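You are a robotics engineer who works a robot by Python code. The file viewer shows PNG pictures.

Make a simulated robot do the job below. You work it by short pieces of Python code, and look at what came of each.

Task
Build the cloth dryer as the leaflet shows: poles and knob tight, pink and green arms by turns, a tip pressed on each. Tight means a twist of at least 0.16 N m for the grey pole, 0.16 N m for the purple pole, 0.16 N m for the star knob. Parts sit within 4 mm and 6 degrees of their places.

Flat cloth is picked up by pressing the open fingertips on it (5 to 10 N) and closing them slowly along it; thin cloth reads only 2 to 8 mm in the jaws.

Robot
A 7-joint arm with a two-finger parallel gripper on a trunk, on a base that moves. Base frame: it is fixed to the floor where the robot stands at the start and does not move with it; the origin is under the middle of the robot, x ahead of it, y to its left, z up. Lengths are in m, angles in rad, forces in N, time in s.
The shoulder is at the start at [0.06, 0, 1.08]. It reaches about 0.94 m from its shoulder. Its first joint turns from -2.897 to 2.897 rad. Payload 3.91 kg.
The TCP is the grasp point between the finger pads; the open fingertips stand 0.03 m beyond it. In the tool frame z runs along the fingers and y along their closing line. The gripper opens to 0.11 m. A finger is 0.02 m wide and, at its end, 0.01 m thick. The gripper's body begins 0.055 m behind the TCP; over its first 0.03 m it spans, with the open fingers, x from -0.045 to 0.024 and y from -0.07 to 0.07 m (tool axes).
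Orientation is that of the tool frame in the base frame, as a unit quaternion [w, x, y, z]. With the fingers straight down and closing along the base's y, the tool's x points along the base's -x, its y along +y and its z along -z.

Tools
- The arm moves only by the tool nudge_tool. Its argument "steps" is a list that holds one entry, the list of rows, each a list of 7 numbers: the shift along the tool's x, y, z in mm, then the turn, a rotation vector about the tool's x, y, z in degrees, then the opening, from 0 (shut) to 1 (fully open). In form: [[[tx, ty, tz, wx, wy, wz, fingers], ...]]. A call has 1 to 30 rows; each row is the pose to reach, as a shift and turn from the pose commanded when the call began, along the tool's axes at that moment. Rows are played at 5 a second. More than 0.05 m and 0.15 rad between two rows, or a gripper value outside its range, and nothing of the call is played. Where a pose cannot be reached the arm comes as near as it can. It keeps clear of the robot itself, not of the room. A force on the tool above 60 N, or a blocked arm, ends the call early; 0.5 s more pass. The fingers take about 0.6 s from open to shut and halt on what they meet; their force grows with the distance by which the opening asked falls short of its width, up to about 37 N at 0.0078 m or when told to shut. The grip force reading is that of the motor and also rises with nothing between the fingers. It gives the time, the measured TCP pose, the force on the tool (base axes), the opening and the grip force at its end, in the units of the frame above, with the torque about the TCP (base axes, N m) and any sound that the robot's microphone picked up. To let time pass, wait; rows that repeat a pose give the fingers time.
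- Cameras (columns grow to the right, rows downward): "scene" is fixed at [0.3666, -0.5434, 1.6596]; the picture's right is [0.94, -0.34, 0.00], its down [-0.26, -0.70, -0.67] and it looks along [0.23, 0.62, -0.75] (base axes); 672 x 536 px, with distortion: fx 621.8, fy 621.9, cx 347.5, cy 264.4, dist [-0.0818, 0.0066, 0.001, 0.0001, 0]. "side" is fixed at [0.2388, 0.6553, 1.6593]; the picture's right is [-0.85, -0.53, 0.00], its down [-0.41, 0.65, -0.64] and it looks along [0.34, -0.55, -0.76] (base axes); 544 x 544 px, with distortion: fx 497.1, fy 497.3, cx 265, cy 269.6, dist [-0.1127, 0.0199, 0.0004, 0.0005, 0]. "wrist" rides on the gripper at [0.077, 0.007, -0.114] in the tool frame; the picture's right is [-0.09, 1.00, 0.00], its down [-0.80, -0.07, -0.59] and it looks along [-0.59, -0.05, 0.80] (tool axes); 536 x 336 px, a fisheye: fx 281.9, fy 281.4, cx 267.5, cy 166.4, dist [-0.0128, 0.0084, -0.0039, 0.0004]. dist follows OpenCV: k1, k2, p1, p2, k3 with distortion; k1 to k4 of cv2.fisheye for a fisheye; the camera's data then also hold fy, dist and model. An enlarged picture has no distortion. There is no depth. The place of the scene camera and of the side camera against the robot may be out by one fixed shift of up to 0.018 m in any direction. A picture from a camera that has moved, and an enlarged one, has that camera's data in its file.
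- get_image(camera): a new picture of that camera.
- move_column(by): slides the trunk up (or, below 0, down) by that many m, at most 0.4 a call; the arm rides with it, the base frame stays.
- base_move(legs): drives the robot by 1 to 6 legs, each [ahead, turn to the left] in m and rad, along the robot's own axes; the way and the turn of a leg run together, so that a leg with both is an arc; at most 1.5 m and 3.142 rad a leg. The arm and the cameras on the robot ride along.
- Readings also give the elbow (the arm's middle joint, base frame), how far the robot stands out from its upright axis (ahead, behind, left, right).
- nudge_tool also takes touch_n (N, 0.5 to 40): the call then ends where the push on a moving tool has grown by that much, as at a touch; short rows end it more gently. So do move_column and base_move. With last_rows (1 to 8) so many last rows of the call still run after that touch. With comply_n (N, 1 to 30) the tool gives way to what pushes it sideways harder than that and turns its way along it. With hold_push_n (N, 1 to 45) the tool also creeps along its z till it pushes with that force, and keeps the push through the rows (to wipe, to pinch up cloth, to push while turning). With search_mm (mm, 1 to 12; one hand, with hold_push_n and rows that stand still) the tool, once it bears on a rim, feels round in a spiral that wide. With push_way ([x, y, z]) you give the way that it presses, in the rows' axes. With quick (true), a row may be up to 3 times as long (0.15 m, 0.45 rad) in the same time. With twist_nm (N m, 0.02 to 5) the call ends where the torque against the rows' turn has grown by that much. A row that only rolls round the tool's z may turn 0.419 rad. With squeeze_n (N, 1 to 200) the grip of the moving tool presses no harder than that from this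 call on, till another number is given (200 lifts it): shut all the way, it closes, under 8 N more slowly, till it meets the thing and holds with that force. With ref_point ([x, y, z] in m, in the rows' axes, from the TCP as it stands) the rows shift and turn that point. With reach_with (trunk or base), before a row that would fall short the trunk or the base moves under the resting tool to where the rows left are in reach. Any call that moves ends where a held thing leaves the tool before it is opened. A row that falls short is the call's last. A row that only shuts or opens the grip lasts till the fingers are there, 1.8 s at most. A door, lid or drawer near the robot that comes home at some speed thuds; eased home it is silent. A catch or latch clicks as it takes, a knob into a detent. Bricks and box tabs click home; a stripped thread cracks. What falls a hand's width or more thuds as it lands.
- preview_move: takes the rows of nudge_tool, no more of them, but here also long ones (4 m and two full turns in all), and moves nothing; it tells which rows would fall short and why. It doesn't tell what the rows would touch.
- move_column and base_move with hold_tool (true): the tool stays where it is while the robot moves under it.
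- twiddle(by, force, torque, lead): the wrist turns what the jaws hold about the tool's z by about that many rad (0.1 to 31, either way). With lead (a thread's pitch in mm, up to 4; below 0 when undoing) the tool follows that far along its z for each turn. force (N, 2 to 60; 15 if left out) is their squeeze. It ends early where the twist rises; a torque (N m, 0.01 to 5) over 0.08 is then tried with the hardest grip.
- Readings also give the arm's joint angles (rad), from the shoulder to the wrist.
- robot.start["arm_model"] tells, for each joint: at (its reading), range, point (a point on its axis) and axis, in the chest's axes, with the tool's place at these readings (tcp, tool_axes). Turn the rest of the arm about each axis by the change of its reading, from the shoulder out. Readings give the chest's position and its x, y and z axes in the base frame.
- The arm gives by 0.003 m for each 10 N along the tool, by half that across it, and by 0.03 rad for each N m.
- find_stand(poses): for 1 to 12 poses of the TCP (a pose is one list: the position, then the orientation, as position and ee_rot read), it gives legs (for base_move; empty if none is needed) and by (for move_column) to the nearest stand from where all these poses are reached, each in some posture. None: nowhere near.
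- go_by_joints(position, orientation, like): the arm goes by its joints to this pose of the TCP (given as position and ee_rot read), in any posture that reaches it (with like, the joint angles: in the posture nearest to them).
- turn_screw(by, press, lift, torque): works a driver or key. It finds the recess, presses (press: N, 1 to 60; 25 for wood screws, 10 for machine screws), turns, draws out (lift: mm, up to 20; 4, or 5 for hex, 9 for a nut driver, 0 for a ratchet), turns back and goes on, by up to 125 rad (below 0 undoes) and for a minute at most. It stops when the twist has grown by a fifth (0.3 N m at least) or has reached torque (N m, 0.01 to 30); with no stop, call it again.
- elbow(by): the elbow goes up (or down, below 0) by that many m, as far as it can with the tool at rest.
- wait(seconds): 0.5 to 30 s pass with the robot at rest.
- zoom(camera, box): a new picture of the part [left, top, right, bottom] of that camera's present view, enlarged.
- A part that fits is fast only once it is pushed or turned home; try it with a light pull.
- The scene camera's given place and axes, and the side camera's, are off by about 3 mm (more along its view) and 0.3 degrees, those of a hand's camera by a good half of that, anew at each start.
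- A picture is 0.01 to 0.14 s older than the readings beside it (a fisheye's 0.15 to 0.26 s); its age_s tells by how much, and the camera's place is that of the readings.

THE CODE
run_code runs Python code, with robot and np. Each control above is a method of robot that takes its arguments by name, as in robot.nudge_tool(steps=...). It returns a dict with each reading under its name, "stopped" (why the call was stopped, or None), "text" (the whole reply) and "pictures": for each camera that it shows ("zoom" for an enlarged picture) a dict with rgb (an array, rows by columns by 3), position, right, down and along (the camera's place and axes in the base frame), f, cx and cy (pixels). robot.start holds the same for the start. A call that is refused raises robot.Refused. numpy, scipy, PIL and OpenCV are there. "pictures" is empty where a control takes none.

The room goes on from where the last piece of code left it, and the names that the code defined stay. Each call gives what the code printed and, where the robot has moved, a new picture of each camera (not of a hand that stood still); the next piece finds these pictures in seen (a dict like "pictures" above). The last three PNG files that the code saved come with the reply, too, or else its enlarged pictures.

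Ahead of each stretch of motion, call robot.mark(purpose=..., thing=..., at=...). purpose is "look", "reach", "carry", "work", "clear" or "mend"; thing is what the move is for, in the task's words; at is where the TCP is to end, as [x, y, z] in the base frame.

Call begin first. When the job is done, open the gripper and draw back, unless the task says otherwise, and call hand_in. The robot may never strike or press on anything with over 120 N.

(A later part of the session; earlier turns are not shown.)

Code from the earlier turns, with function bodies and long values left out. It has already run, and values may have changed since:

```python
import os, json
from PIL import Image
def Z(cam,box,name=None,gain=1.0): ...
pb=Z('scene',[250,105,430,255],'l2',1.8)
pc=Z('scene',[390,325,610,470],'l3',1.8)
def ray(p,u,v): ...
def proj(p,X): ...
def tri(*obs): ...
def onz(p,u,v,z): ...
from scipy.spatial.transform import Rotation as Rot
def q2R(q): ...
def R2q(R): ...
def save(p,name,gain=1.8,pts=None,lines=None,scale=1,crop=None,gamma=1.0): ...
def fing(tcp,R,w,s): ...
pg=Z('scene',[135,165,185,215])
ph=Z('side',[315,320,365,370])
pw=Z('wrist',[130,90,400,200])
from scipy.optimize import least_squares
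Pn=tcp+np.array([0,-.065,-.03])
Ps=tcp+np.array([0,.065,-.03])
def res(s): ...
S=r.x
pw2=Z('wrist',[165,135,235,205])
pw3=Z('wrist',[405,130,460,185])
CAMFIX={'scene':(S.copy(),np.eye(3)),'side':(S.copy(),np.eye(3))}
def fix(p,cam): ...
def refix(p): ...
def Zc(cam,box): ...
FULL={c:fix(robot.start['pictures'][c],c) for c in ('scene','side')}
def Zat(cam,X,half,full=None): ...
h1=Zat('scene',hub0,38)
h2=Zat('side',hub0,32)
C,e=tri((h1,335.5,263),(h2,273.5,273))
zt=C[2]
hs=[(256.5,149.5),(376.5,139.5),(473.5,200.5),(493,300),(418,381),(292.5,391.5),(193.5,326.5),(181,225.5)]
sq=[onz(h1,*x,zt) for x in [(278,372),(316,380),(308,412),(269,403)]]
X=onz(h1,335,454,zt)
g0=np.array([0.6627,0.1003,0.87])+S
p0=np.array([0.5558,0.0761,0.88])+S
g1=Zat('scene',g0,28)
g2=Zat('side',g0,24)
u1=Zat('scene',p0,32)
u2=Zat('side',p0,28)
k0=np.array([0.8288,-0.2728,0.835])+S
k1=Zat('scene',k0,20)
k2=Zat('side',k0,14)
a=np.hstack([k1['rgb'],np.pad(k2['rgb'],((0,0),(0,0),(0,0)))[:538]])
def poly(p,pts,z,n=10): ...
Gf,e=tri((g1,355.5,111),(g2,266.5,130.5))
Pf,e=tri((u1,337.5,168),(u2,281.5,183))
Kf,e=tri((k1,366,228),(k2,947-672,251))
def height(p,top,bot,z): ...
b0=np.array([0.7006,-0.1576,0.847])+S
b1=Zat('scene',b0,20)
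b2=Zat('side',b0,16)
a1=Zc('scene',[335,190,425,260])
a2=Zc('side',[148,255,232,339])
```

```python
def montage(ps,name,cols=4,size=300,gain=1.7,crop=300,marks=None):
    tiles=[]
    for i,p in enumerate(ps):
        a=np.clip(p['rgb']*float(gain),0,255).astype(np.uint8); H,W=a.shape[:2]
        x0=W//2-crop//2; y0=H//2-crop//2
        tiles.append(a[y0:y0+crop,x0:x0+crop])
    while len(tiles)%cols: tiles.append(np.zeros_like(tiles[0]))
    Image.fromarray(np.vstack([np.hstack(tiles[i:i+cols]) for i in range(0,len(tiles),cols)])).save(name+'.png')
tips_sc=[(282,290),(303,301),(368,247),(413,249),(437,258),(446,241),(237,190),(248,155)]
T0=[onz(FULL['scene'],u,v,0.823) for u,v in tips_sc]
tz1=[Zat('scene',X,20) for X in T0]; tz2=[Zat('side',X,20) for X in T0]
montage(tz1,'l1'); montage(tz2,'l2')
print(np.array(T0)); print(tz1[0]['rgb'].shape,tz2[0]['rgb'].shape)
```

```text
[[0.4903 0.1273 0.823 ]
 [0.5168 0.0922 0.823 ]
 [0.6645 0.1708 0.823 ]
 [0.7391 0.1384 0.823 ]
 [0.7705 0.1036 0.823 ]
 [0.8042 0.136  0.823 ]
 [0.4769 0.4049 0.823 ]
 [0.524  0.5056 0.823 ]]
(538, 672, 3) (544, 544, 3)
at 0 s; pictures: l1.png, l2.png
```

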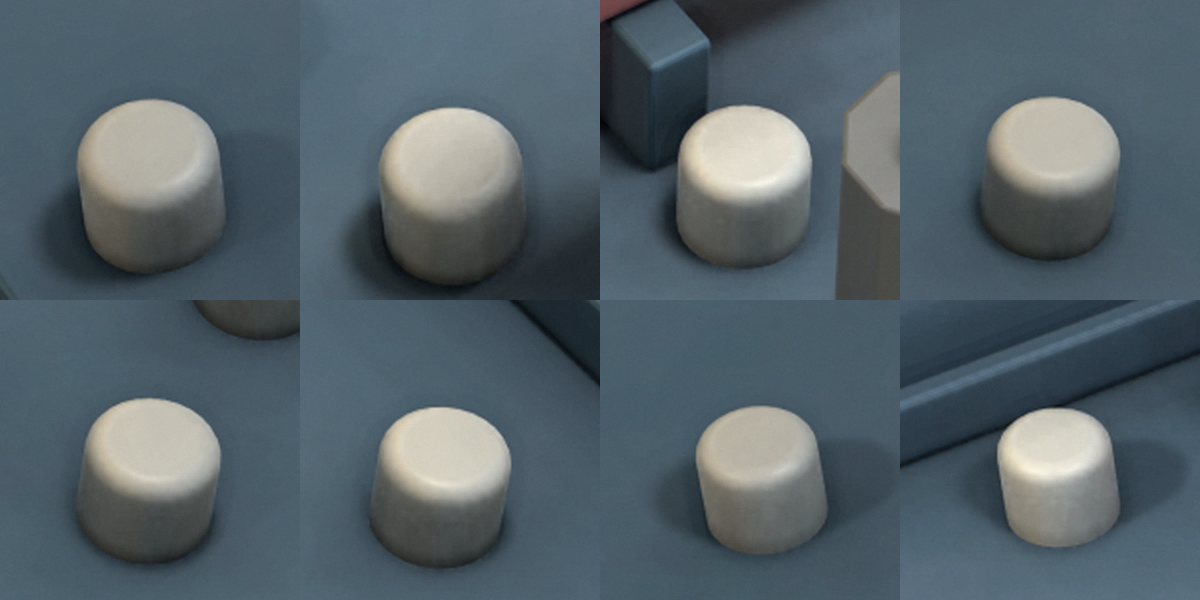

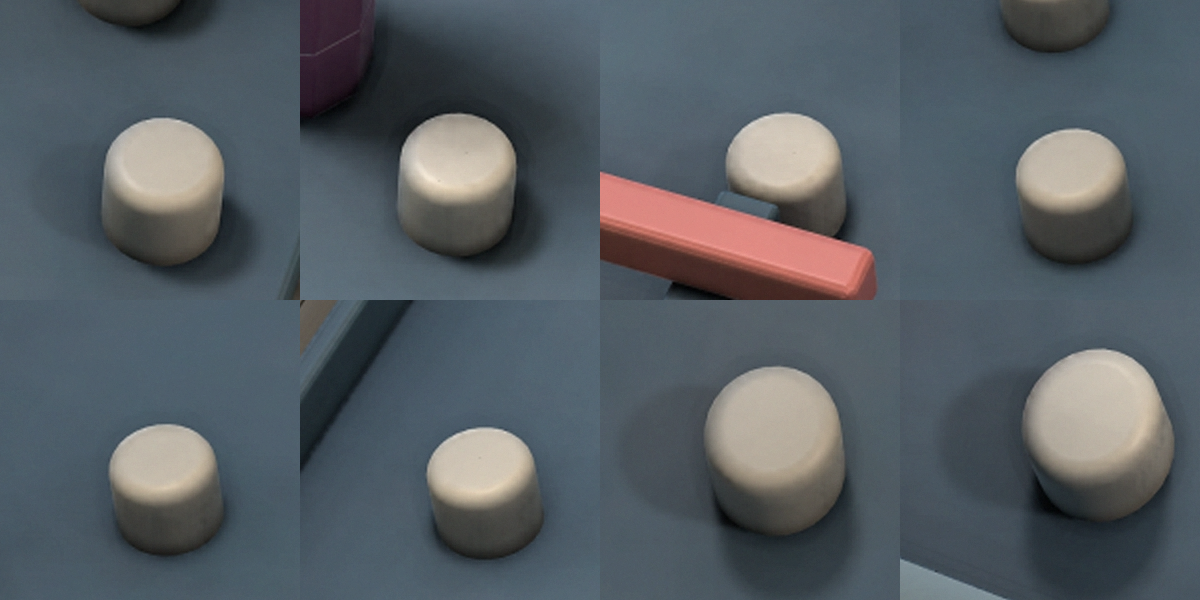

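```python
tip_uv1=np.array([(148,145),(151,154),(144,145),(153,138),(152.5,140),(145,147),(158,143),(154,140)])+[186,119]
tip_uv2=np.array([(164,158),(158,150),(184,149),(171,163),(163,155),(181,158),(174,120),(192,103)])+[122,122]
for i in range(8): print(i,*tri((tz1[i],*tip_uv1[i]),(tz2[i],*tip_uv2[i])))
pbf=fix(pb,'scene')
pin_uv=[(593,354),(543,306),(495,260),(449,215),(405,173),(362,131),(321,91),(282,53)]
peg_uv=[(365,470),(318,418),(273,367),(231,318),(190,271),(149,227),(111,185),(75,143)]
PIN0=[onz(pbf,u,v,0.848) for u,v in pin_uv]; PEG0=[onz(pbf,u,v,0.839) for u,v in peg_uv]
az1=[Zat('scene',X,20) for X in PIN0]; az2=[Zat('side',X,20) for X in PIN0]
montage(az1,'l1'); montage(az2,'l2')
bz1=[Zat('scene',X-[0,0,.01],20) for X in PEG0]; bz2=[Zat('side',X-[0,0,.01],20) for X in PEG0]
montage(bz1[:4]+bz2[:4],'l3')
print(np.array(PIN0),np.array(PEG0))
```

```text
0 [0.4894 0.1272 0.8238] [0.7072 0.7072]
1 [0.5159 0.0909 0.8236] [0.746 0.746]
2 [0.6617 0.1698 0.8245] [1.6923 1.6923]
3 [0.7379 0.1386 0.8238] [1.9629 1.9629]
4 [0.7691 0.1035 0.8237] [1.9613 1.9613]
5 [0.8008 0.1347 0.824 ] [2.2856 2.2856]
6 [0.4766 0.4011 0.827 ] [1.1231 1.1231]
7 [0.5227 0.4997 0.8288] [1.3819 1.3819]
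[[0.7741 0.2253 0.848 ]
 [0.7643 0.2694 0.848 ]
 [0.7544 0.3134 0.848 ]
 [0.7448 0.3581 0.848 ]
 [0.7349 0.4018 0.848 ]
 [0.7252 0.4471 0.848 ]
 [0.7155 0.4921 0.848 ]
 [0.7059 0.5364 0.848 ]] [[0.6348 0.1945 0.839 ]
 [0.6248 0.2383 0.839 ]
 [0.6151 0.2829 0.839 ]
 [0.606  0.3275 0.839 ]
 [0.5965 0.3723 0.839 ]
 [0.5858 0.4166 0.839 ]
 [0.5759 0.4603 0.839 ]
 [0.5666 0.5054 0.839 ]]
at 0 s; pictures: l1.png, l2.png, l3.png
```

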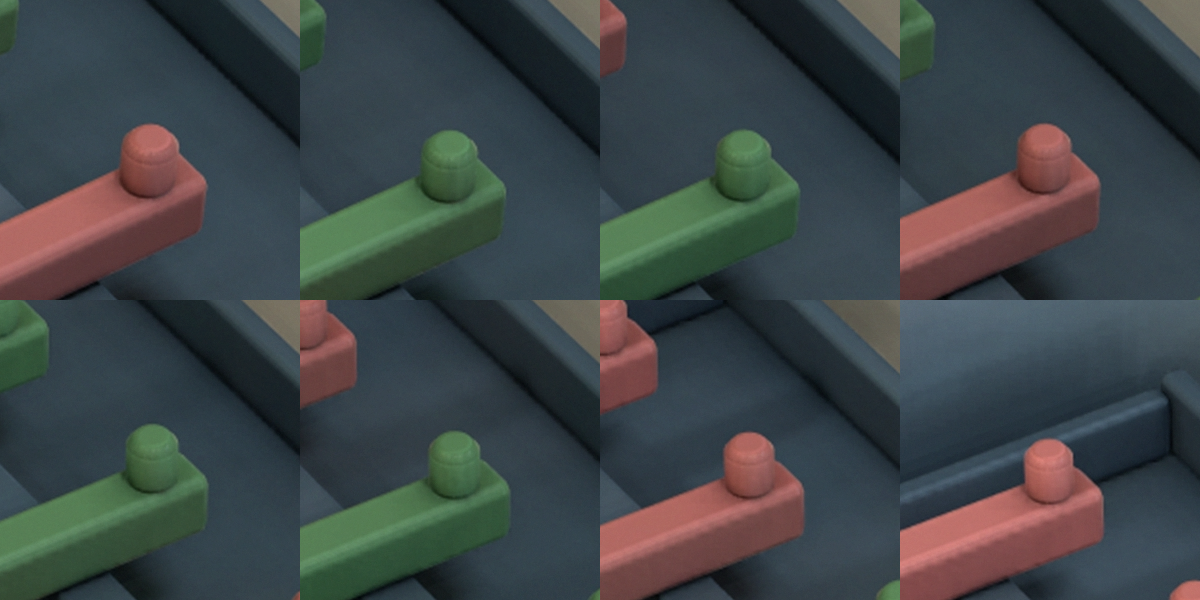

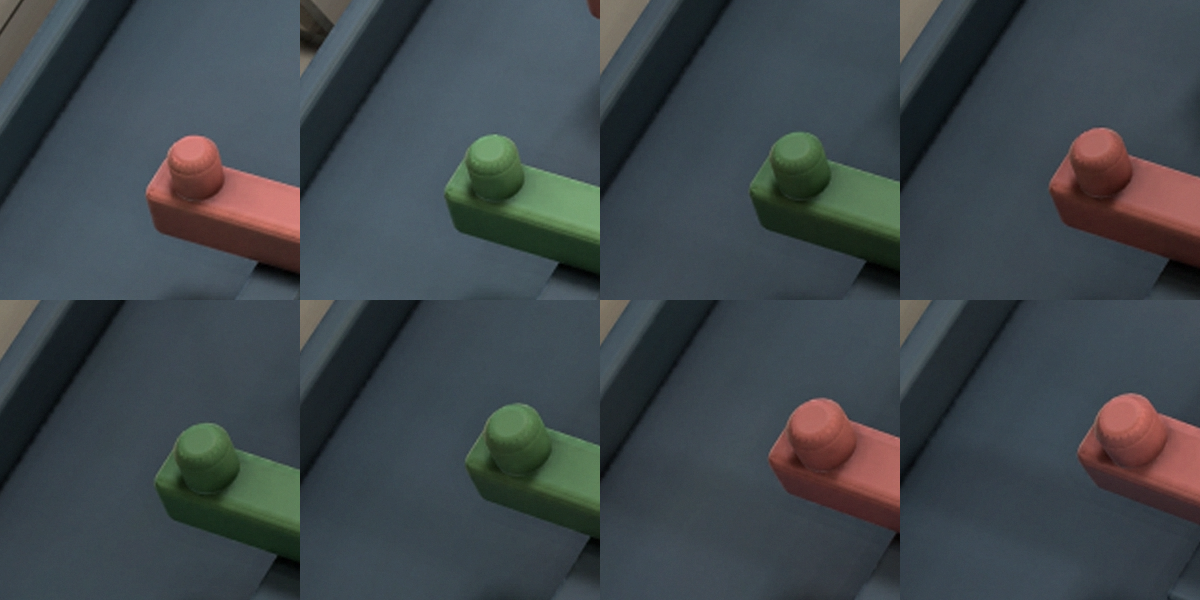

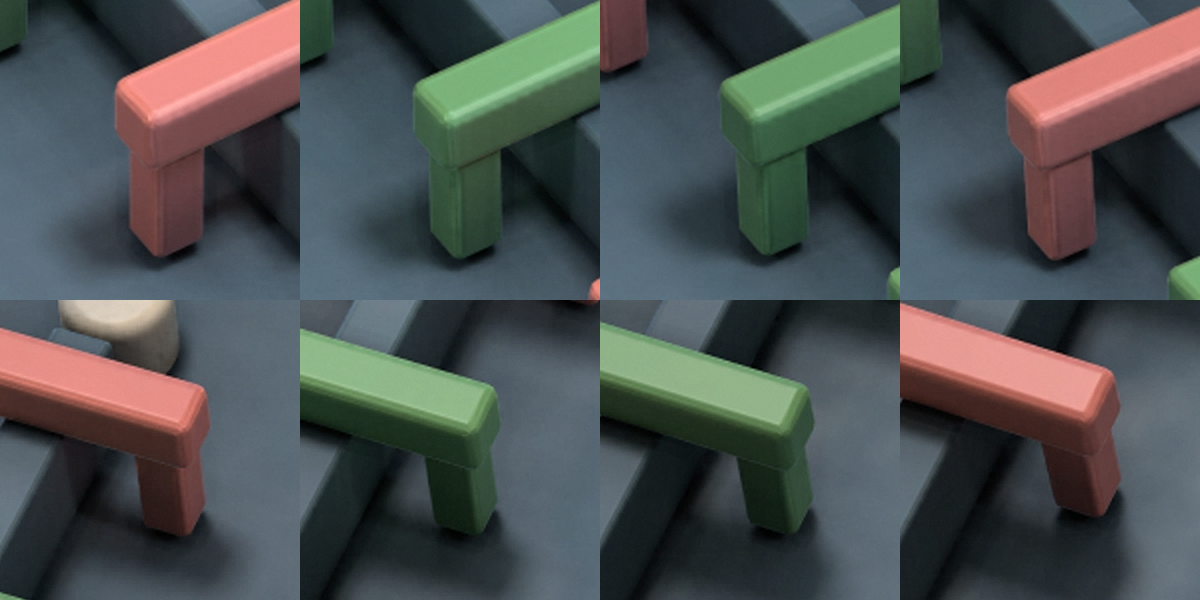

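```python
pin_uv1=np.array([(150,136),(149,142),(143,142),(144,136),(152,135),(155,142),(149,143),(149,149)])+[186,119]
pin_uv2=np.array([(193,149),(191,149),(197,146),(198,143),(201,140),(211,121),(217,117),(224,113)])+[122,122]
pgf=fix(pg,'scene'); phf=fix(ph,'side'); pw2f=fix(pw2,'wrist'); pw3f=fix(pw3,'wrist')
OBS={}  # name -> list of (p,u,v)
for i in range(8):
    OBS['tip%d'%i]=[(tz1[i],*tip_uv1[i]),(tz2[i],*tip_uv2[i])]
    OBS['pin%d'%i]=[(az1[i],*pin_uv1[i]),(az2[i],*pin_uv2[i])]
OBS['hub']=[(h1,335.5,263),(h2,273.5,273)]
OBS['gtop']=[(g1,357.5,54),(g2,262,78.5)]
OBS['ptop']=[(u1,333.5,55),(u2,285,78.5)]
OBS['knob']=[(k1,366,228),(k2,947-672,251)]
OBS['btop']=[(b1,352.5,223.5),(b2,947-672,247)]
OBS['tip0'].append((pw2f,320,178)); OBS['tip1'].append((pw2f,183.5,287)); OBS['tip7'].append((pw3f,252,282))
KNOWN=[(pgf,Pn,(385,474),0.7),(phf,Ps,(245,424),0.7)]
def camwith(p,cf):
    if p['cam'] not in cf: return p
    q=dict(p); s,Rc=cf[p['cam']]
    q['position']=p['raw']['position']+s
    for k in ('right','down','along'): q[k]=Rc@p['raw'][k]
    return q
def perr(p,X,u,v):
    o,d=ray(p,u,v); w=X-o; e=w-d*(w@d)
    a=np.cross(d,[0,0,1.]); a/=np.linalg.norm(a); b=np.cross(d,a)
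    return np.array([e@a,e@b])*1000
def bundle(verbose=True):
    names=list(OBS)
    X0=np.array([tri(*[(camwith(p,CAMFIX),u,v) for p,u,v in OBS[n]])[0] for n in names])
    def unpack(x):
        cf={'scene':(x[0:3]+x[3:6],Rot.from_rotvec(x[6:9]).as_matrix()),'side':(x[0:3]+x[9:12],Rot.from_rotvec(x[12:15]).as_matrix())}
        return cf,x[15:].reshape(-1,3)
    def res(x):
        cf,X=unpack(x); r=[x[0:3]/0.012,x[3:6]/0.0025,x[6:9]/0.0035,x[9:12]/0.0025,x[12:15]/0.0035]
        for n,Xi in zip(names,X):
            for p,u,v in OBS[n]:
                r.append(perr(camwith(p,cf),Xi,u,v)/(1.2 if p['cam']=='wrist' else 0.2))
        for p,Xk,uv,sg in KNOWN: r.append(perr(camwith(p,cf),Xk,*uv)/sg)
        for pre in ('tip','pin'):
            z=np.array([X[names.index(pre+str(i))][2] for i in range(8)]); r.append((z-z.mean())/0.0002)
        return np.concatenate(r)
    r=least_squares(res,np.r_[S,np.zeros(12),X0.ravel()],x_scale=1e-3)
    cf,X=unpack(r.x)
    if verbose: print(r.x[:15],'cost',r.cost,'max',np.abs(r.fun).max())
    return cf,dict(zip(names,X))
cf,PT=bundle()
for n in PT: print(n,PT[n])
for p,Xk,uv,sg in KNOWN: print(perr(camwith(p,cf),Xk,*uv))
for n in ('tip0','tip1','tip7'): print(perr(OBS[n][2][0],PT[n],*OBS[n][2][1:]))
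```

```text
[-0.0021  0.0062 -0.0107  0.001   0.001  -0.0017 -0.0081  0.0027 -0.0022 -0.001  -0.0007  0.0012  0.001  -0.0013 -0.0019] cost 9.930257444901216 max 2.321907538895623
tip0 [0.4897 0.1261 0.8228]
pin0 [0.773  0.2226 0.848 ]
tip1 [0.5163 0.0897 0.8228]
pin1 [0.7634 0.2666 0.848 ]
tip2 [0.6632 0.1686 0.8229]
pin2 [0.7536 0.3103 0.848 ]
tip3 [0.7395 0.1372 0.8227]
pin3 [0.7438 0.3542 0.848 ]
tip4 [0.7706 0.102  0.8228]
pin4 [0.7342 0.3984 0.848 ]
tip5 [0.8027 0.1333 0.8228]
pin5 [0.7247 0.4422 0.848 ]
tip6 [0.4781 0.4016 0.8227]
pin6 [0.7148 0.486  0.848 ]
tip7 [0.525  0.5013 0.8228]
pin7 [0.7051 0.53   0.848 ]
hub [0.6036 0.006  0.8276]
gtop [0.662  0.1006 0.9068]
ptop [0.5547 0.0767 0.9247]
knob [ 0.8272 -0.2736  0.8272]
btop [ 0.6988 -0.1578  0.8395]
[-0.5959 -0.3072]
[-0.3778 -0.2735]
[0.6835 0.2705]
[ 0.636  -0.5095]
[-0.9795 -1.4058]
at 0 s; pictures: none, as the robot has not moved
```

```python
CAMFIX.update(cf)
ALLP=[h1,h2,g1,g2,u1,u2,k1,k2,b1,b2,a1,a2,pgf,phf,pbf]+tz1+tz2+az1+az2+bz1+bz2+list(FULL.values())
for p in ALLP: refix(p)
print('gface',*tri((g1,355.5,111),(g2,266.5,130.5)))
print('pface',*tri((u1,337.5,168),(u2,281.5,183)))
print('bfoot',*tri((b1,335.5,284),(b2,945-672,309)))
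pcf=fix(pc,'scene'); 
for z in (0.822,0.825): print('base r',[np.linalg.norm(onz(pcf,u,v,z)[:2]-PT['btop'][:2]) for u,v in [(36,245),(434,290),(205,86)]])
print('tip dia',np.linalg.norm(onz(tz1[3],186+85,119+155,0.82)-onz(tz1[3],186+220,119+155,0.82)))
X=PT['tip3']; 
for h in (.013,.014,.015,.016): print(h,proj(tz1[3],X+[-0.0088*0.48,-0.0088*0.877,-h])-[186,119])
Fs=FULL['scene']; Fd=FULL['side']
print('table edge',[onz(Fs,u,v,0.805) for u,v in [(165,165),(260,310),(330,420),(405,530)]])
print('leaflet bottom',[onz(Fs,u,v,0.805) for u,v in [(437,205),(597,357)]])
print('leaflet top',tri((Fs,515,68),(Fd,41,179)),tri((Fs,672,175),(Fd,150,73)))
print('base corner',tri((Fs,192,443),(Fd,347,505)))
W0=fix(robot.start['pictures']['wrist'],'wrist'); pwf=fix(pw,'wrist')
print('base corner w',tri((Fs,192,443),(pwf,256,50),(Fd,347,505)))
print('basket',tri((Fs,125,420),(pwf,365,138)),tri((Fs,260,300),(pwf,370,140)))
sc=Zc('scene',[0,230,380,536]); save(sc,'l1',2.5)
sd=Zc('side',[240,240,544,544]); save(sd,'l2',2.5)
```

```text
gface [0.6621 0.1004 0.8927] [0.0182 0.0182]
pface [0.5545 0.0766 0.8925] [0.0409 0.0409]
bfoot [ 0.6989 -0.1577  0.8258] [0.1586 0.1586]
base r [np.float64(0.10053876014416584), np.float64(0.09839939872974074), np.float64(0.09547577082741533)]
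base r [np.float64(0.10086811352572551), np.float64(0.09787161338394887), np.float64(0.0934519821255276)]
tip dia 0.01818399830781047
0.013 [140.3964 250.4206]
0.014 [139.8135 255.3687]
0.015 [139.2313 260.3101]
0.016 [138.6499 265.245 ]
table edge [array([0.3536, 0.5516, 0.805 ]), array([0.4452, 0.1106, 0.805 ]), array([ 0.4898, -0.1229,  0.805 ]), array([ 0.5302, -0.3091,  0.805 ])]
leaflet bottom [array([0.839 , 0.2412, 0.805 ]), array([ 0.9295, -0.1691,  0.805 ])]
leaflet top (array([0.978 , 0.275 , 1.0622]), array([0.4032, 0.4032])) (array([ 1.0085, -0.0858,  1.0997]), array([0.8112, 0.8112]))
base corner (array([0.2364, 0.2309, 0.2009]), array([2.036, 2.036]))
base corner w (array([0.2911, 0.2154, 0.2736]), array([ 54.8497, 105.6858,  63.719 ]))
basket (array([0.2817, 0.1801, 0.7279]), array([168.7472, 168.7472])) (array([0.4753, 0.3454, 0.5325]), array([3.3649, 3.3649]))
at 0 s; pictures: l1.png, l2.png
```

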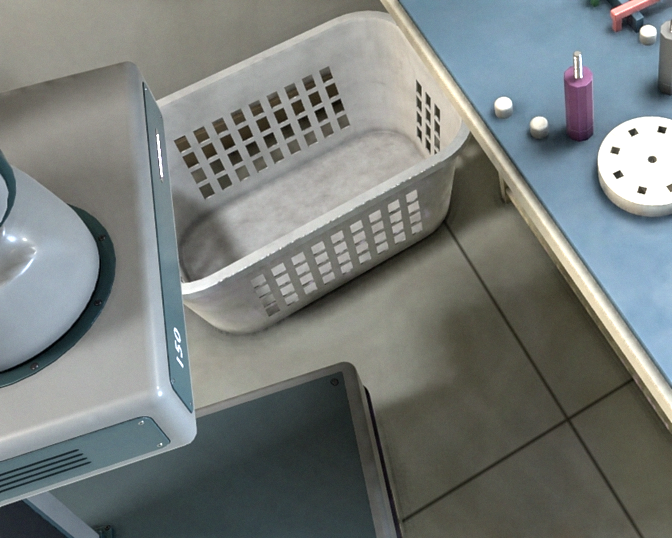

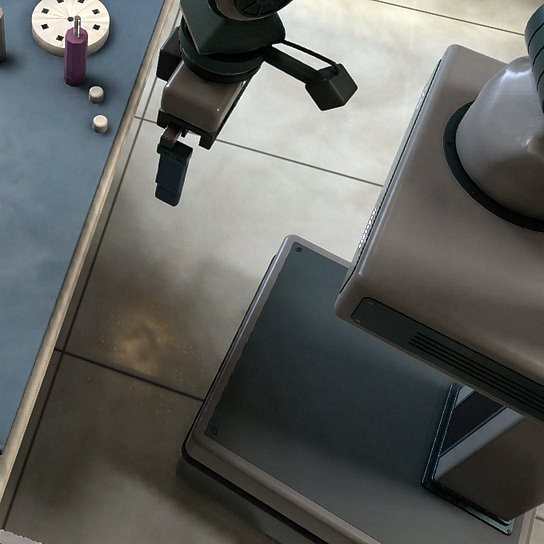

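```python
def Ryaw(deg):
    # tool pointing down; deg = heading of the tool's -x axis (the side away from the hand camera)
    return Rot.from_euler('z',deg,degrees=True).as_matrix()@np.diag([-1.,1,-1])
B=np.array([0.6988,-0.1578])
poses=[[*PT['knob'][:2],0.84]+R2q(Ryaw(0)),[*PT['tip5'][:2],0.84]+R2q(Ryaw(0)),[*PT['tip7'][:2],0.84]+R2q(Ryaw(0)),[*PT['tip0'][:2],0.84]+R2q(Ryaw(0)),
 [0.58,0.503,0.86]+R2q(Ryaw(12)),[0.876,-0.2,1.1]+R2q(Ryaw(0)),[0.82,-0.29,1.1]+R2q(Ryaw(0)),[0.52,-0.12,1.1]+R2q(Ryaw(0))]
r=robot.find_stand(poses=poses); print(r['text'])
refix(sc);refix(sd)
print('shelf end',tri((sc,503,196),(pwf,349,135)))
print('chest corner',tri((sc,132,63),(sd,336,310)),tri((sc,193,425),(sd,452,45)))
print('basket foot',[onz(sc,u,v,0.0) for u,v in [(265,330),(440,228)]], [onz(sc,u,v,0.25) for u,v in [(200,290),(465,145)]])
AM=robot.start['arm_model']
def FK(q,chest=np.zeros(3),Rc=np.eye(3)):
    T=np.eye(4); pts=[]
    for i in range(7):
        a=np.array(AM['axis'][i]); a=a/np.linalg.norm(a); p=np.array(AM['point'][i])
        pts.append(T[:3,:3]@p+T[:3,3])
        R=Rot.from_rotvec(a*(q[i]-AM['at'][i])).as_matrix(); M=np.eye(4); M[:3,:3]=R; M[:3,3]=p-R@p; T=T@M
    return chest+Rc@(T[:3,:3]@np.array(AM['tcp'])+T[:3,3]),Rc@T[:3,:3]@np.array(AM['tool_axes']).T,[chest+Rc@p for p in pts]
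print(FK(np.zeros(7)))
```

```text
legs: [[0.0, -0.321], [0.2372, 0.0], [0.0, 0.321]]
by: 0.0
shelf end (array([0.5159, 0.3378, 0.351 ]), array([5.0849, 5.0849]))
chest corner (array([0.1655, 0.2416, 0.8894]), array([5.7491, 5.7491])) (array([ 0.173 , -0.1442,  0.8938]), array([8.2738, 8.2738]))
basket foot [array([0.0941, 0.4483, 0.    ]), array([0.4229, 0.5433, 0.    ])] [array([0.0536, 0.3975, 0.25  ]), array([0.4916, 0.5214, 0.25  ])]
(array([ 0.0599, -0.0002,  0.935 ]), array([[ 1.    ,  0.0002, -0.0001],
       [-0.0002,  1.    , -0.0001],
       [ 0.0001,  0.0001,  1.    ]]), [array([ 0.06  , -0.0001, -0.1599]), array([ 0.06  , -0.0002,  0.0001]), array([ 0.06  , -0.0002,  0.1141]), array([ 0.0978, -0.0002,  0.3801]), array([ 0.06  , -0.0002,  0.492 ]), array([ 0.06  , -0.0002,  0.73  ]), array([ 0.0599, -0.0002,  0.8   ])])
at 0 s; pictures: scene, wrist, side
```

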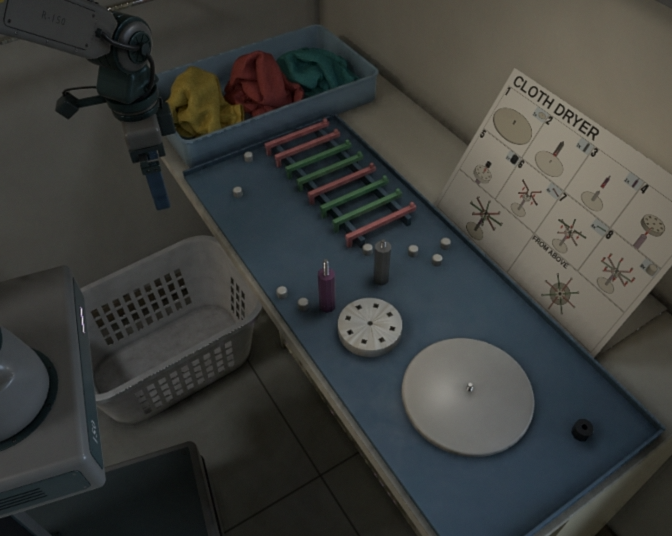

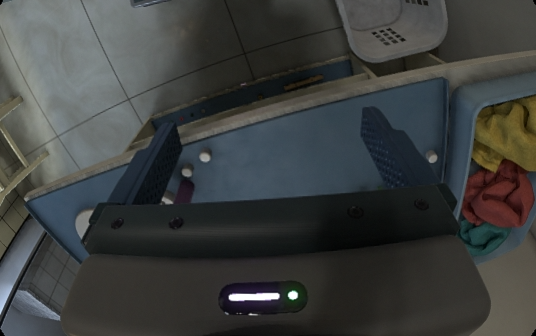

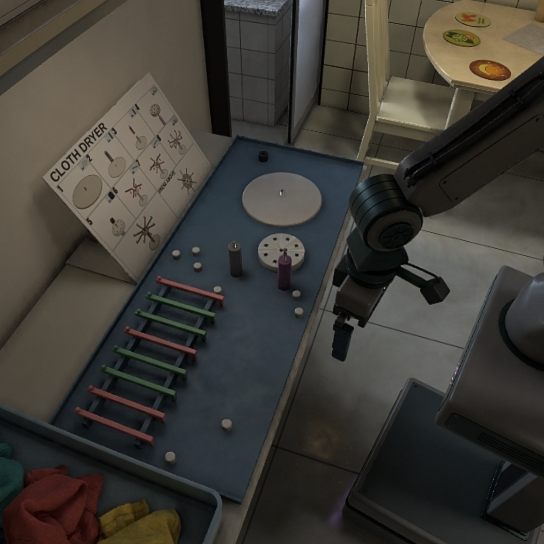

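```python
ST={'r':robot.start}
def upd(r,show=True):
    ST['r']=r
    if show:
        R=q2R(r['ee_rot'])
        print('t',r.get('time_s'),'pos',r['position'],'yaw %.2f'%yawof(R),'tilt',np.round(np.degrees(R[:2,2]),2),'F',r['force'],'T',r['torque'],'w',r['grip_width'],'gf',r['grip_force'],'q7',r['joint angles'][6],'stopped:',r['stopped'])
    return r
def yawof(R): return np.degrees(np.arctan2(-R[1,0],-R[0,0]))
def cur(): return np.array(ST['r']['position']),q2R(ST['r']['ee_rot'])
robot.mark(purpose='reach',thing='grey pole',at=[0.504,0.235,1.053])
r=upd(robot.base_move(legs=[[0.165,0.0]])); print(r['text'])
```

```text
t 1.7 pos [0.4983, 0.2337, 1.0512] yaw -0.11 tilt [0. 0.] F [0.3, 0.3, 0.0] T [-0.01, 0.02, -0.01] w 0.11 gf 0.1 q7 0.745 stopped: None
time_s: 1.7
position: [0.4983, 0.2337, 1.0512]
ee_rot: [0.0, 0.001, 1.0, 0.0]
force: [0.3, 0.3, 0.0]
torque: [-0.01, 0.02, -0.01]
grip_width: 0.11
grip_force: 0.1
joint angles: [-0.37, 0.099, 0.347, 2.182, -0.044, 0.867, 0.745]
elbow: [0.282, 0.0374, 1.4554]
trunk travel left (down, up): [-0.525, 0.085]
robot x, y, heading: [0.1573, 0.0011, 0.002]
stands out: [0.398, 0.25, 0.305, 0.258]
chest position: [0.1587, 0.0006, 1.08]
chest axes: [[1.0, -0.002, -0.0004], [0.002, 1.0, -0.0002], [0.0004, 0.0002, 1.0]]
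at 2 s; pictures: scene, wrist, side
```

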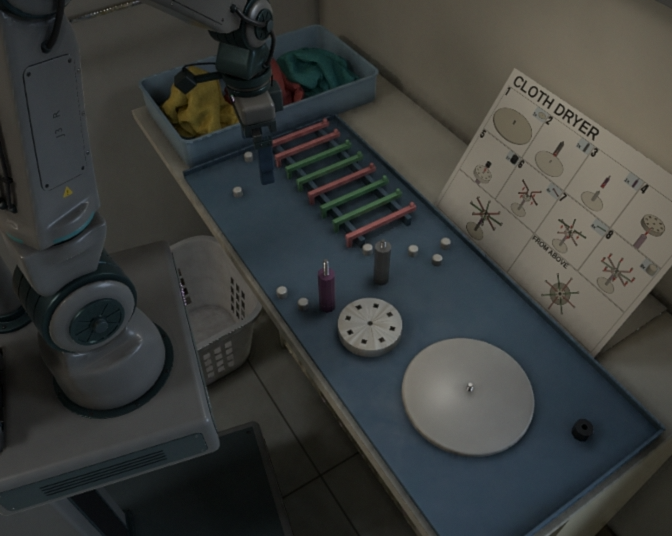

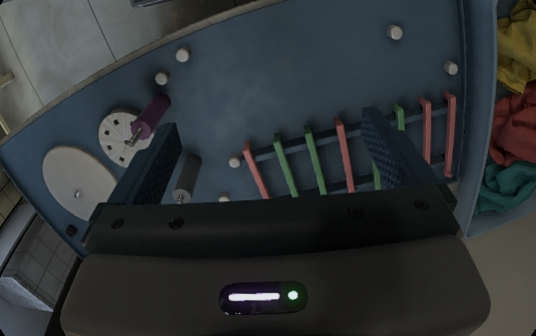

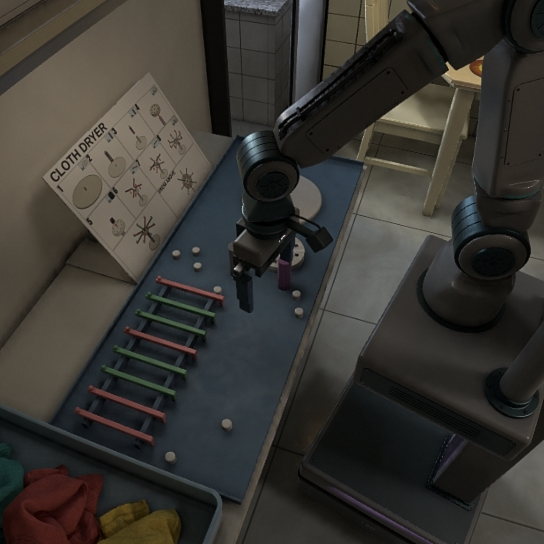

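```python
tcp,R=cur()
Wf=robot.get_image(camera='wrist')['pictures']['wrist']
names=['tip0','tip1','tip2','tip6','tip7','ptop','gtop','btop']
wz=[Zat('wrist',PT[n],20,Wf) for n in names]
def mont2(ps,name,pts=None,lines=None,centers=None,cols=4,crop=300,gain=1.7,scale=1):
    tiles=[]
    for i,p in enumerate(ps):
        H,W=p['rgb'].shape[:2]
        c=proj(p,centers[i]) if centers is not None else (W/2,H/2)
        x0=int(np.clip(c[0]-crop//2,0,W-crop)); y0=int(np.clip(c[1]-crop//2,0,H-crop))
        p['off']=np.array([x0,y0])
        save(p,'_t',gain,pts=None if pts is None else pts[i],lines=None if lines is None else lines[i],crop=(x0,y0,x0+crop,y0+crop),scale=scale)
        tiles.append(np.array(Image.open('_t.png'))); os.remove('_t.png')
    while len(tiles)%cols: tiles.append(np.zeros_like(tiles[0]))
    Image.fromarray(np.vstack([np.hstack(tiles[i:i+cols]) for i in range(0,len(tiles),cols)])).save(name+'.png')
mont2(wz,'l1',pts=[[PT[n]] for n in names],centers=[PT[n] for n in names])
print([round(p['f']/np.linalg.norm(PT[n]-p['position'])/1000,2) for p,n in zip(wz,names)])
fa=Zat('scene',tcp+R@[0,-.06,.025],20); fb=Zat('side',tcp+R@[0,.06,.025],20)
mont2([fa,fb],'l2',lines=[fing(tcp,R,.11,-1),fing(tcp,R,.11,1)],cols=2,crop=500,gain=3)
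```

```text
[np.float64(5.41), np.float64(5.15), np.float64(4.68), np.float64(5.2), np.float64(4.15), np.float64(6.21), np.float64(5.24), np.float64(3.41)]
at 2 s; pictures: l1.png, l2.png
```

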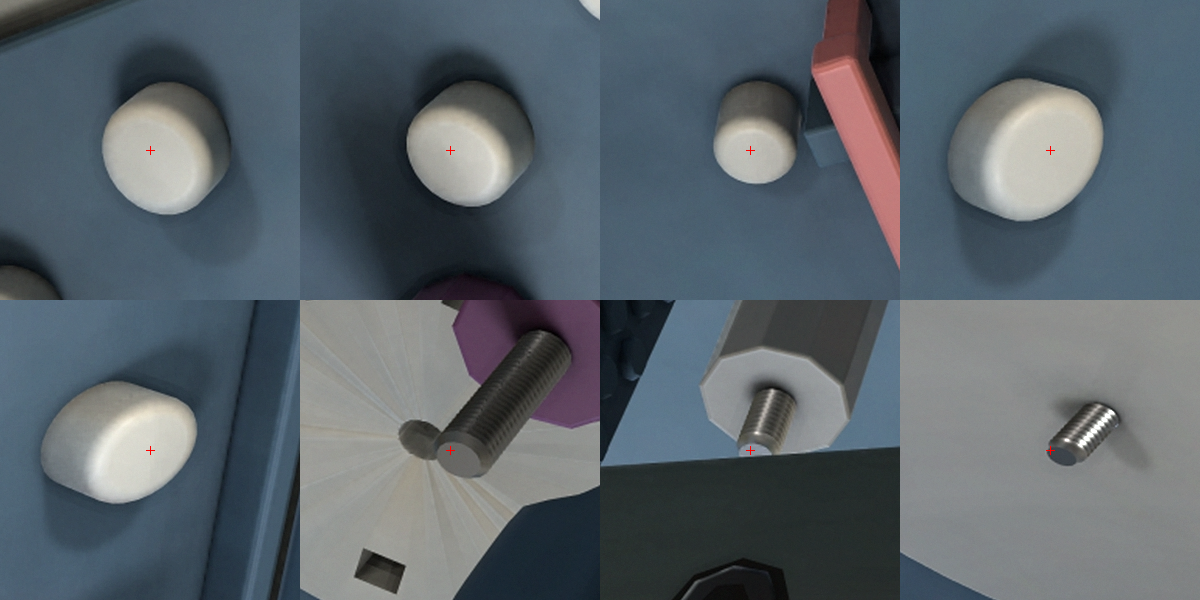

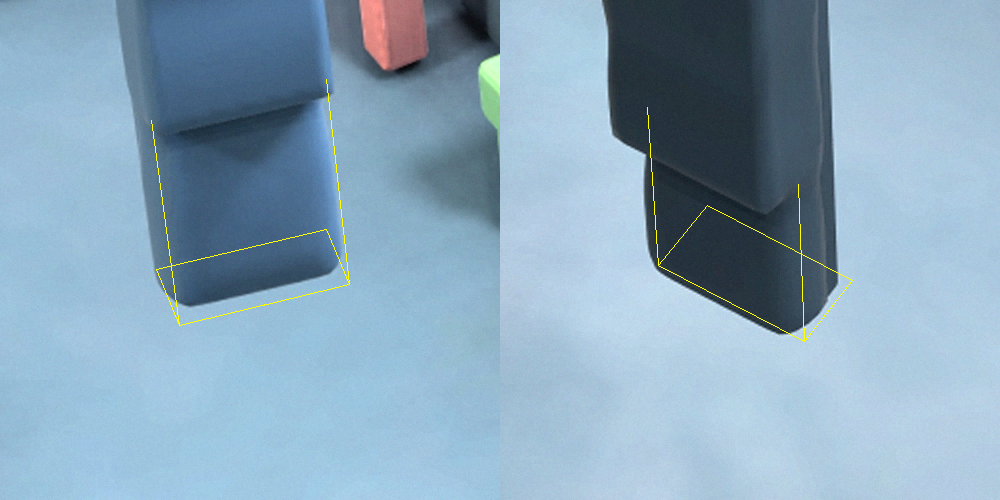

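```python
wuv={'tip0':(154,166),'tip1':(156,162),'tip2':(155,155),'tip6':(149,153),'tip7':(145,155),'ptop':(159,160),'btop':(163,155)}
WOBS=[]
for p,n in zip(wz,names):
    if n in wuv: WOBS.append((n,p,*(np.array(wuv[n])+p['off'])))
CMD={'p':np.array([0.4978,0.2345,1.0517]),'R':Ryaw(0.06),'o':1.0}
def path(way,p0=None,R0=None,o0=None,vmax=0.040,wmax=0.135,blend=0.04,ease=True):
    """way: list of (pos,yaw or R or None,open or None); returns smooth list of (p,R,o)"""
    p0=CMD['p'] if p0 is None else p0; R0=CMD['R'] if R0 is None else R0; o0=CMD['o'] if o0 is None else o0
    y0=yawof(R0); tilt0=Rot.from_matrix(R0@Ryaw(y0).T).as_rotvec()
    if 'yaw' in CMD: y0+=360*round((CMD['yaw']-y0)/360)
    P=[np.array(p0,float)]+[np.array(w[0],float) for w in way]
    pts=[P[0]];idx=[0.]
    for i in range(1,len(P)):
        if i<len(P)-1:
            a=P[i]-P[i-1];b=P[i+1]-P[i];la=np.linalg.norm(a)+1e-9;lb=np.linalg.norm(b)+1e-9
            da=min(blend,la*(0.5 if i>1 else 0.6));db=min(blend,lb*(0.5 if i<len(P)-2 else 0.6))
            A=P[i]-a/la*da;Bq=P[i]+b/lb*db
            s=pts[-1];si=idx[-1]
            for t in np.linspace(0,1,30)[1:]: pts.append(s+(A-s)*t); idx.append(si+(i-da/la-si)*t)
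            for t in np.linspace(0,1,20)[1:]: pts.append((1-t)**2*A+2*t*(1-t)*P[i]+t*t*Bq); idx.append(i-da/la+t*(da/la+db/lb))
        else:
            s=pts[-1];si=idx[-1]
            for t in np.linspace(0,1,30)[1:]: pts.append(s+(P[i]-s)*t); idx.append(si+(i-si)*t)
    pts=np.array(pts);idx=np.array(idx)
    def chan(k,v0):
        ks=[0]+[i+1 for i,w in enumerate(way) if w[k] is not None]; vs=[v0]+[w[k] for w in way if w[k] is not None]
        return np.interp(idx,ks,vs)
    Y=chan(1,y0);O=chan(2,o0)
    c=np.maximum(np.linalg.norm(np.diff(pts,axis=0),axis=1)/vmax,np.abs(np.radians(np.diff(Y)))/wmax)+1e-6
    c=np.r_[0,np.cumsum(c)];L=c[-1]
    ramp=[0.3,0.65] if ease else []
    n=max(int(np.ceil(L-2*sum(ramp))),0)
    w=np.array(ramp+[1]*n+ramp[::-1]) if (ease or n) else np.array([1.])
    s=np.cumsum(w)/w.sum()*L
    out=[]
    for si in s:
        p=np.array([np.interp(si,c,pts[:,k]) for k in range(3)]);y=np.interp(si,c,Y)
        out.append((p,Rot.from_rotvec(tilt0*(1-si/L)+TILT*si/L).as_matrix()@Ryaw(y),float(np.interp(si,c,O)),y))
    return out
TILT=np.zeros(3)
def torows(ps):
    rows=[]
    for p,R,o,y in ps:
        t=CMD['R'].T@(p-CMD['p'])*1000; w=np.degrees(Rot.from_matrix(CMD['R'].T@R).as_rotvec())
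        rows.append([float(x) for x in (*t,*w,min(max(o,0),1))])
    return rows
def play(ps,show=True,**kw):
    for i in range(0,len(ps),30):
        ch=ps[i:i+30]
        r=robot.nudge_tool(steps=[torows(ch)],**kw); upd(r,show)
        if r['stopped']:
            sync(ch[-1][2]); print(r['text']); return r
        CMD.update(p=ch[-1][0].copy(),R=ch[-1][1].copy(),o=ch[-1][2],yaw=ch[-1][3])
    if show: print('  meas-cmd mm',np.round((np.array(r['position'])-CMD['p'])*1000,1),'rot deg',np.round(np.degrees(Rot.from_matrix(q2R(r['ee_rot'])@CMD['R'].T).as_rotvec()),2))
    return r
def sync(o=None):
    p,R=cur(); y=yawof(R); y+=360*round((CMD.get('yaw',0)-y)/360)
    CMD.update(p=p,R=R,yaw=y)
    if o is not None: CMD['o']=o
def go(way,**kw):
    pk={k:kw.pop(k) for k in ('vmax','wmax','blend','ease') if k in kw}
    return play(path(way,**pk),**kw)
def mark(purpose,thing,at): robot.mark(purpose=purpose,thing=thing,at=[round(float(x),4) for x in at])
CMD['yaw']=0.06
print(poly(g1,[(280,92),(277,126),(305,158),(355,170),(403,162),(432,132),(433,97),(405,66),(309,61)],0.8927),poly(u1,[(266,181),(289,209),(331,224),(377,215),(406,189),(409,156),(385,125),(300,120),(270,147)],0.8925))
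G=np.array([0.6625,0.1012])
mark('reach','grey pole',[*G,0.882])
r=go([([*G,1.0],-5.3,0.5),([*G,0.945],-5.3,0.5)])
print(r['joint angles'])
```

```text
(array([0.6621, 0.1003]), np.float64(0.013963809637925135), np.float64(-5.300447977333539)) (array([0.5546, 0.0767]), np.float64(0.013904787414309781), np.float64(-6.274226358844837))
t 3.8 pos [0.6607, 0.0994, 0.9446] yaw -5.39 tilt [ 0.11 -0.01] F [-0.4, -0.1, 0.2] T [0.05, 0.0, -0.01] w 0.0551 gf 0.1 q7 0.412 stopped: None
  meas-cmd mm [-1.8 -1.8 -0.4] rot deg [-0.01 -0.11 -0.09]
[-0.106, 0.476, 0.145, 2.002, -0.108, 0.67, 0.412]
at 4 s; pictures: scene, wrist, side
```

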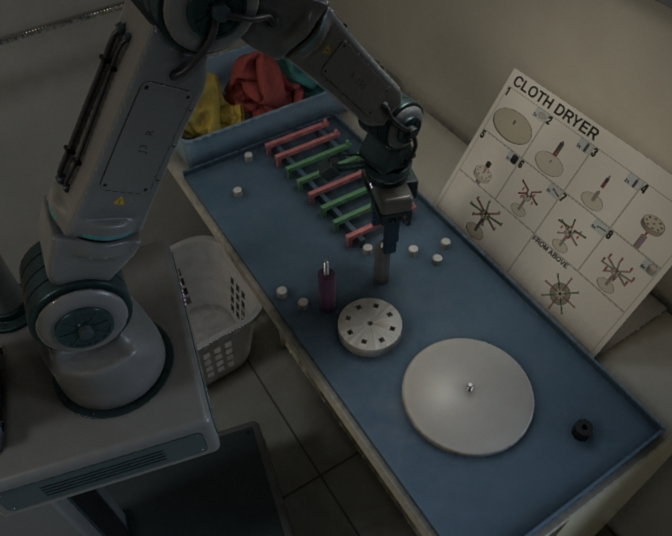

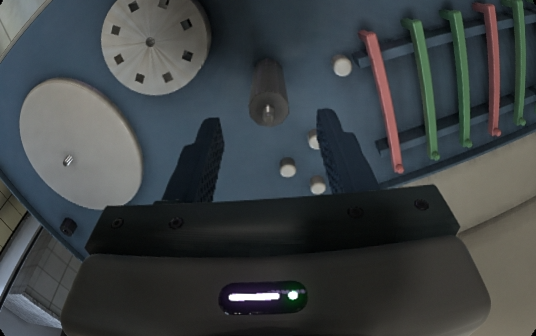

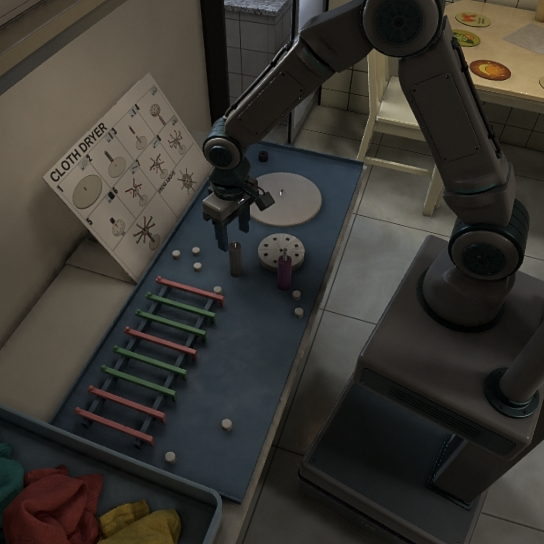

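```python
tcp,R=cur()
Wf=robot.get_image(camera='wrist')['pictures']['wrist']
names2=['gtop','hub','btop','tip2','tip4','pin0','pin3','knob']
wz2=[Zat('wrist',PT[n],22,Wf) for n in names2]
mont2(wz2,'l1',pts=[[PT[n]] for n in names2],centers=[PT[n] for n in names2])
print([float(round(p['f']/np.linalg.norm(PT[n]-p['position'])/1000,2)) for p,n in zip(wz2,names2)])
fa2=Zat('scene',tcp+R@[0,-.02,.03],26); fb2=Zat('side',tcp+R@[0,0,.03],26)
FL=fing(tcp,R,.055,-1)+fing(tcp,R,.055,1)
mont2([fa2,fb2],'l2',lines=[FL,FL],cols=2,crop=530,gain=3)
wq=Zc('wrist',[195,60,345,190]); save(wq,'l3',2,lines=FL)
```

```text
[11.59, 7.79, 5.04, 7.79, 6.62, 6.56, 3.86, 3.22]
at 4 s; pictures: l1.png, l2.png, l3.png
```

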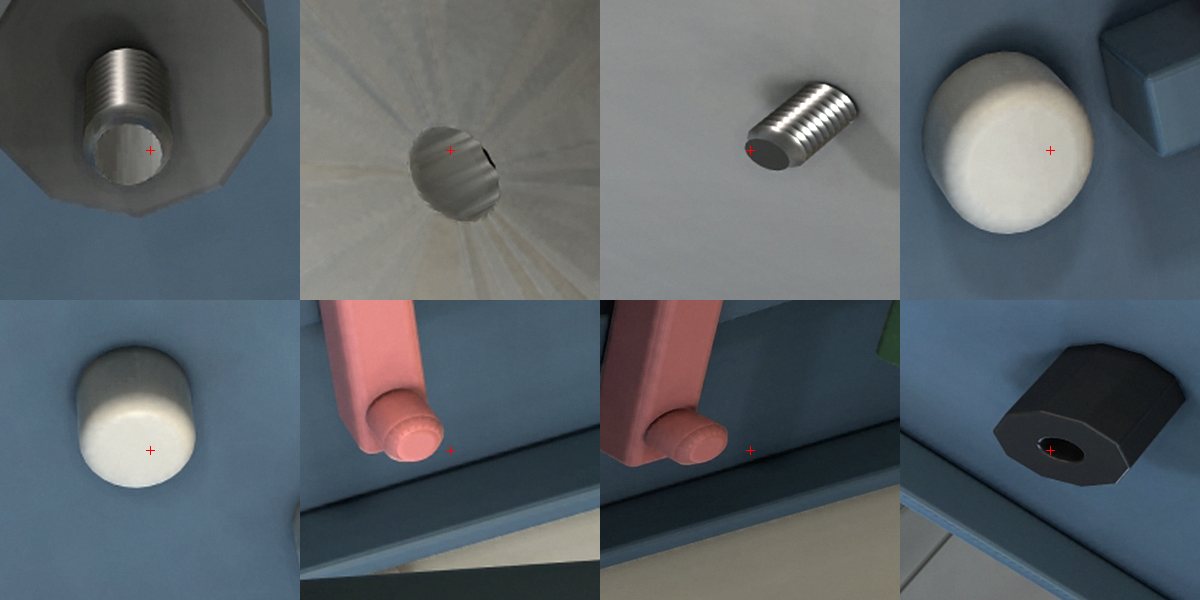

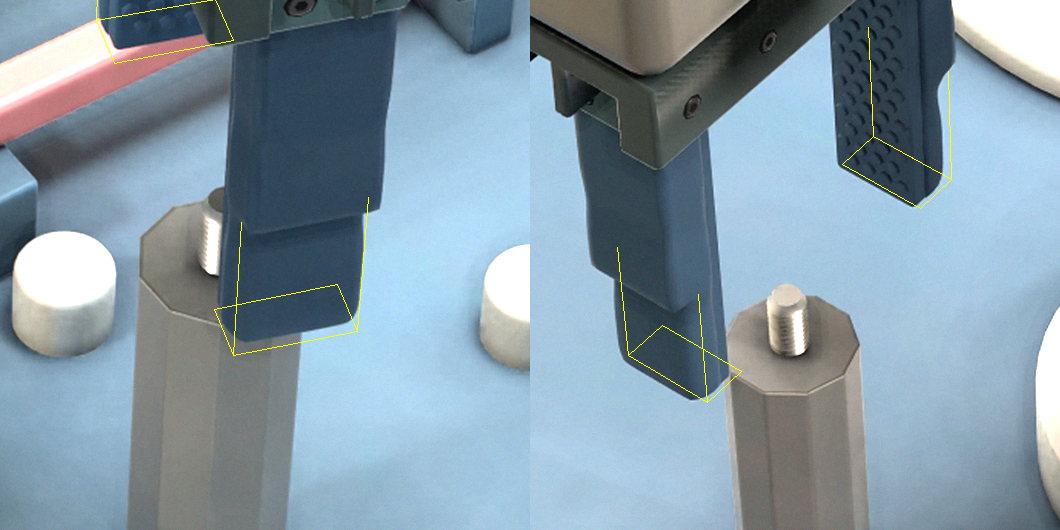

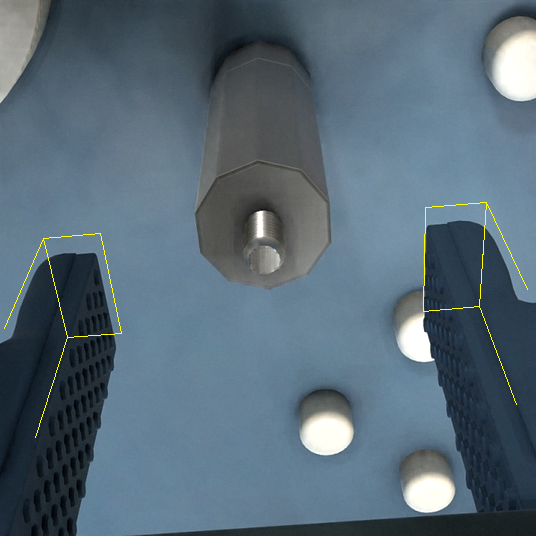

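```python
print(Wf['age_s'],R.T@(Wf['position']-tcp),R.T@Wf['along'],R.T@Wf['right'])
for p in (W0,): print(Ryaw(0).T@(p['position']-np.array(robot.start['position'])),Ryaw(0).T@p['along'],Ryaw(0).T@p['right'])
r=upd(robot.wait(seconds=0.5))
tcp,R=cur()
Wf=robot.get_image(camera='wrist')['pictures']['wrist']
print(Wf['position'],Wf['age_s'],R.T@(Wf['position']-tcp),R.T@Wf['along'],R.T@Wf['right'])
wz2=[Zat('wrist',PT[n],22,Wf) for n in names2]
mont2(wz2,'l1',pts=[[PT[n]] for n in names2],centers=[PT[n] for n in names2])
FL=fing(tcp,R,.055,-1)+fing(tcp,R,.055,1)
wq=Zc('wrist',[195,60,345,190]); save(wq,'l3',2,lines=FL)
```

```text
0.247 [ 0.0764  0.0054 -0.1163] [-0.5922 -0.0531  0.804 ] [-0.0873  0.9962  0.0016]
[ 0.0775  0.006  -0.115 ] [-0.5909 -0.0538  0.805 ] [-0.0904  0.9959  0.0003]
t 4.3 pos [0.6606, 0.0995, 0.9446] yaw -5.39 tilt [ 0.11 -0.01] F [-0.5, 0.0, -0.6] T [0.02, 0.01, 0.0] w 0.0551 gf 0.0 q7 0.412 stopped: None
[0.5847 0.1121 1.0607] 0.223 [ 0.0765  0.0054 -0.1163] [-0.5933 -0.0527  0.8032] [-0.0869  0.9962  0.0012]
at 4 s; pictures: scene, wrist, side, l1.png, l3.png
```

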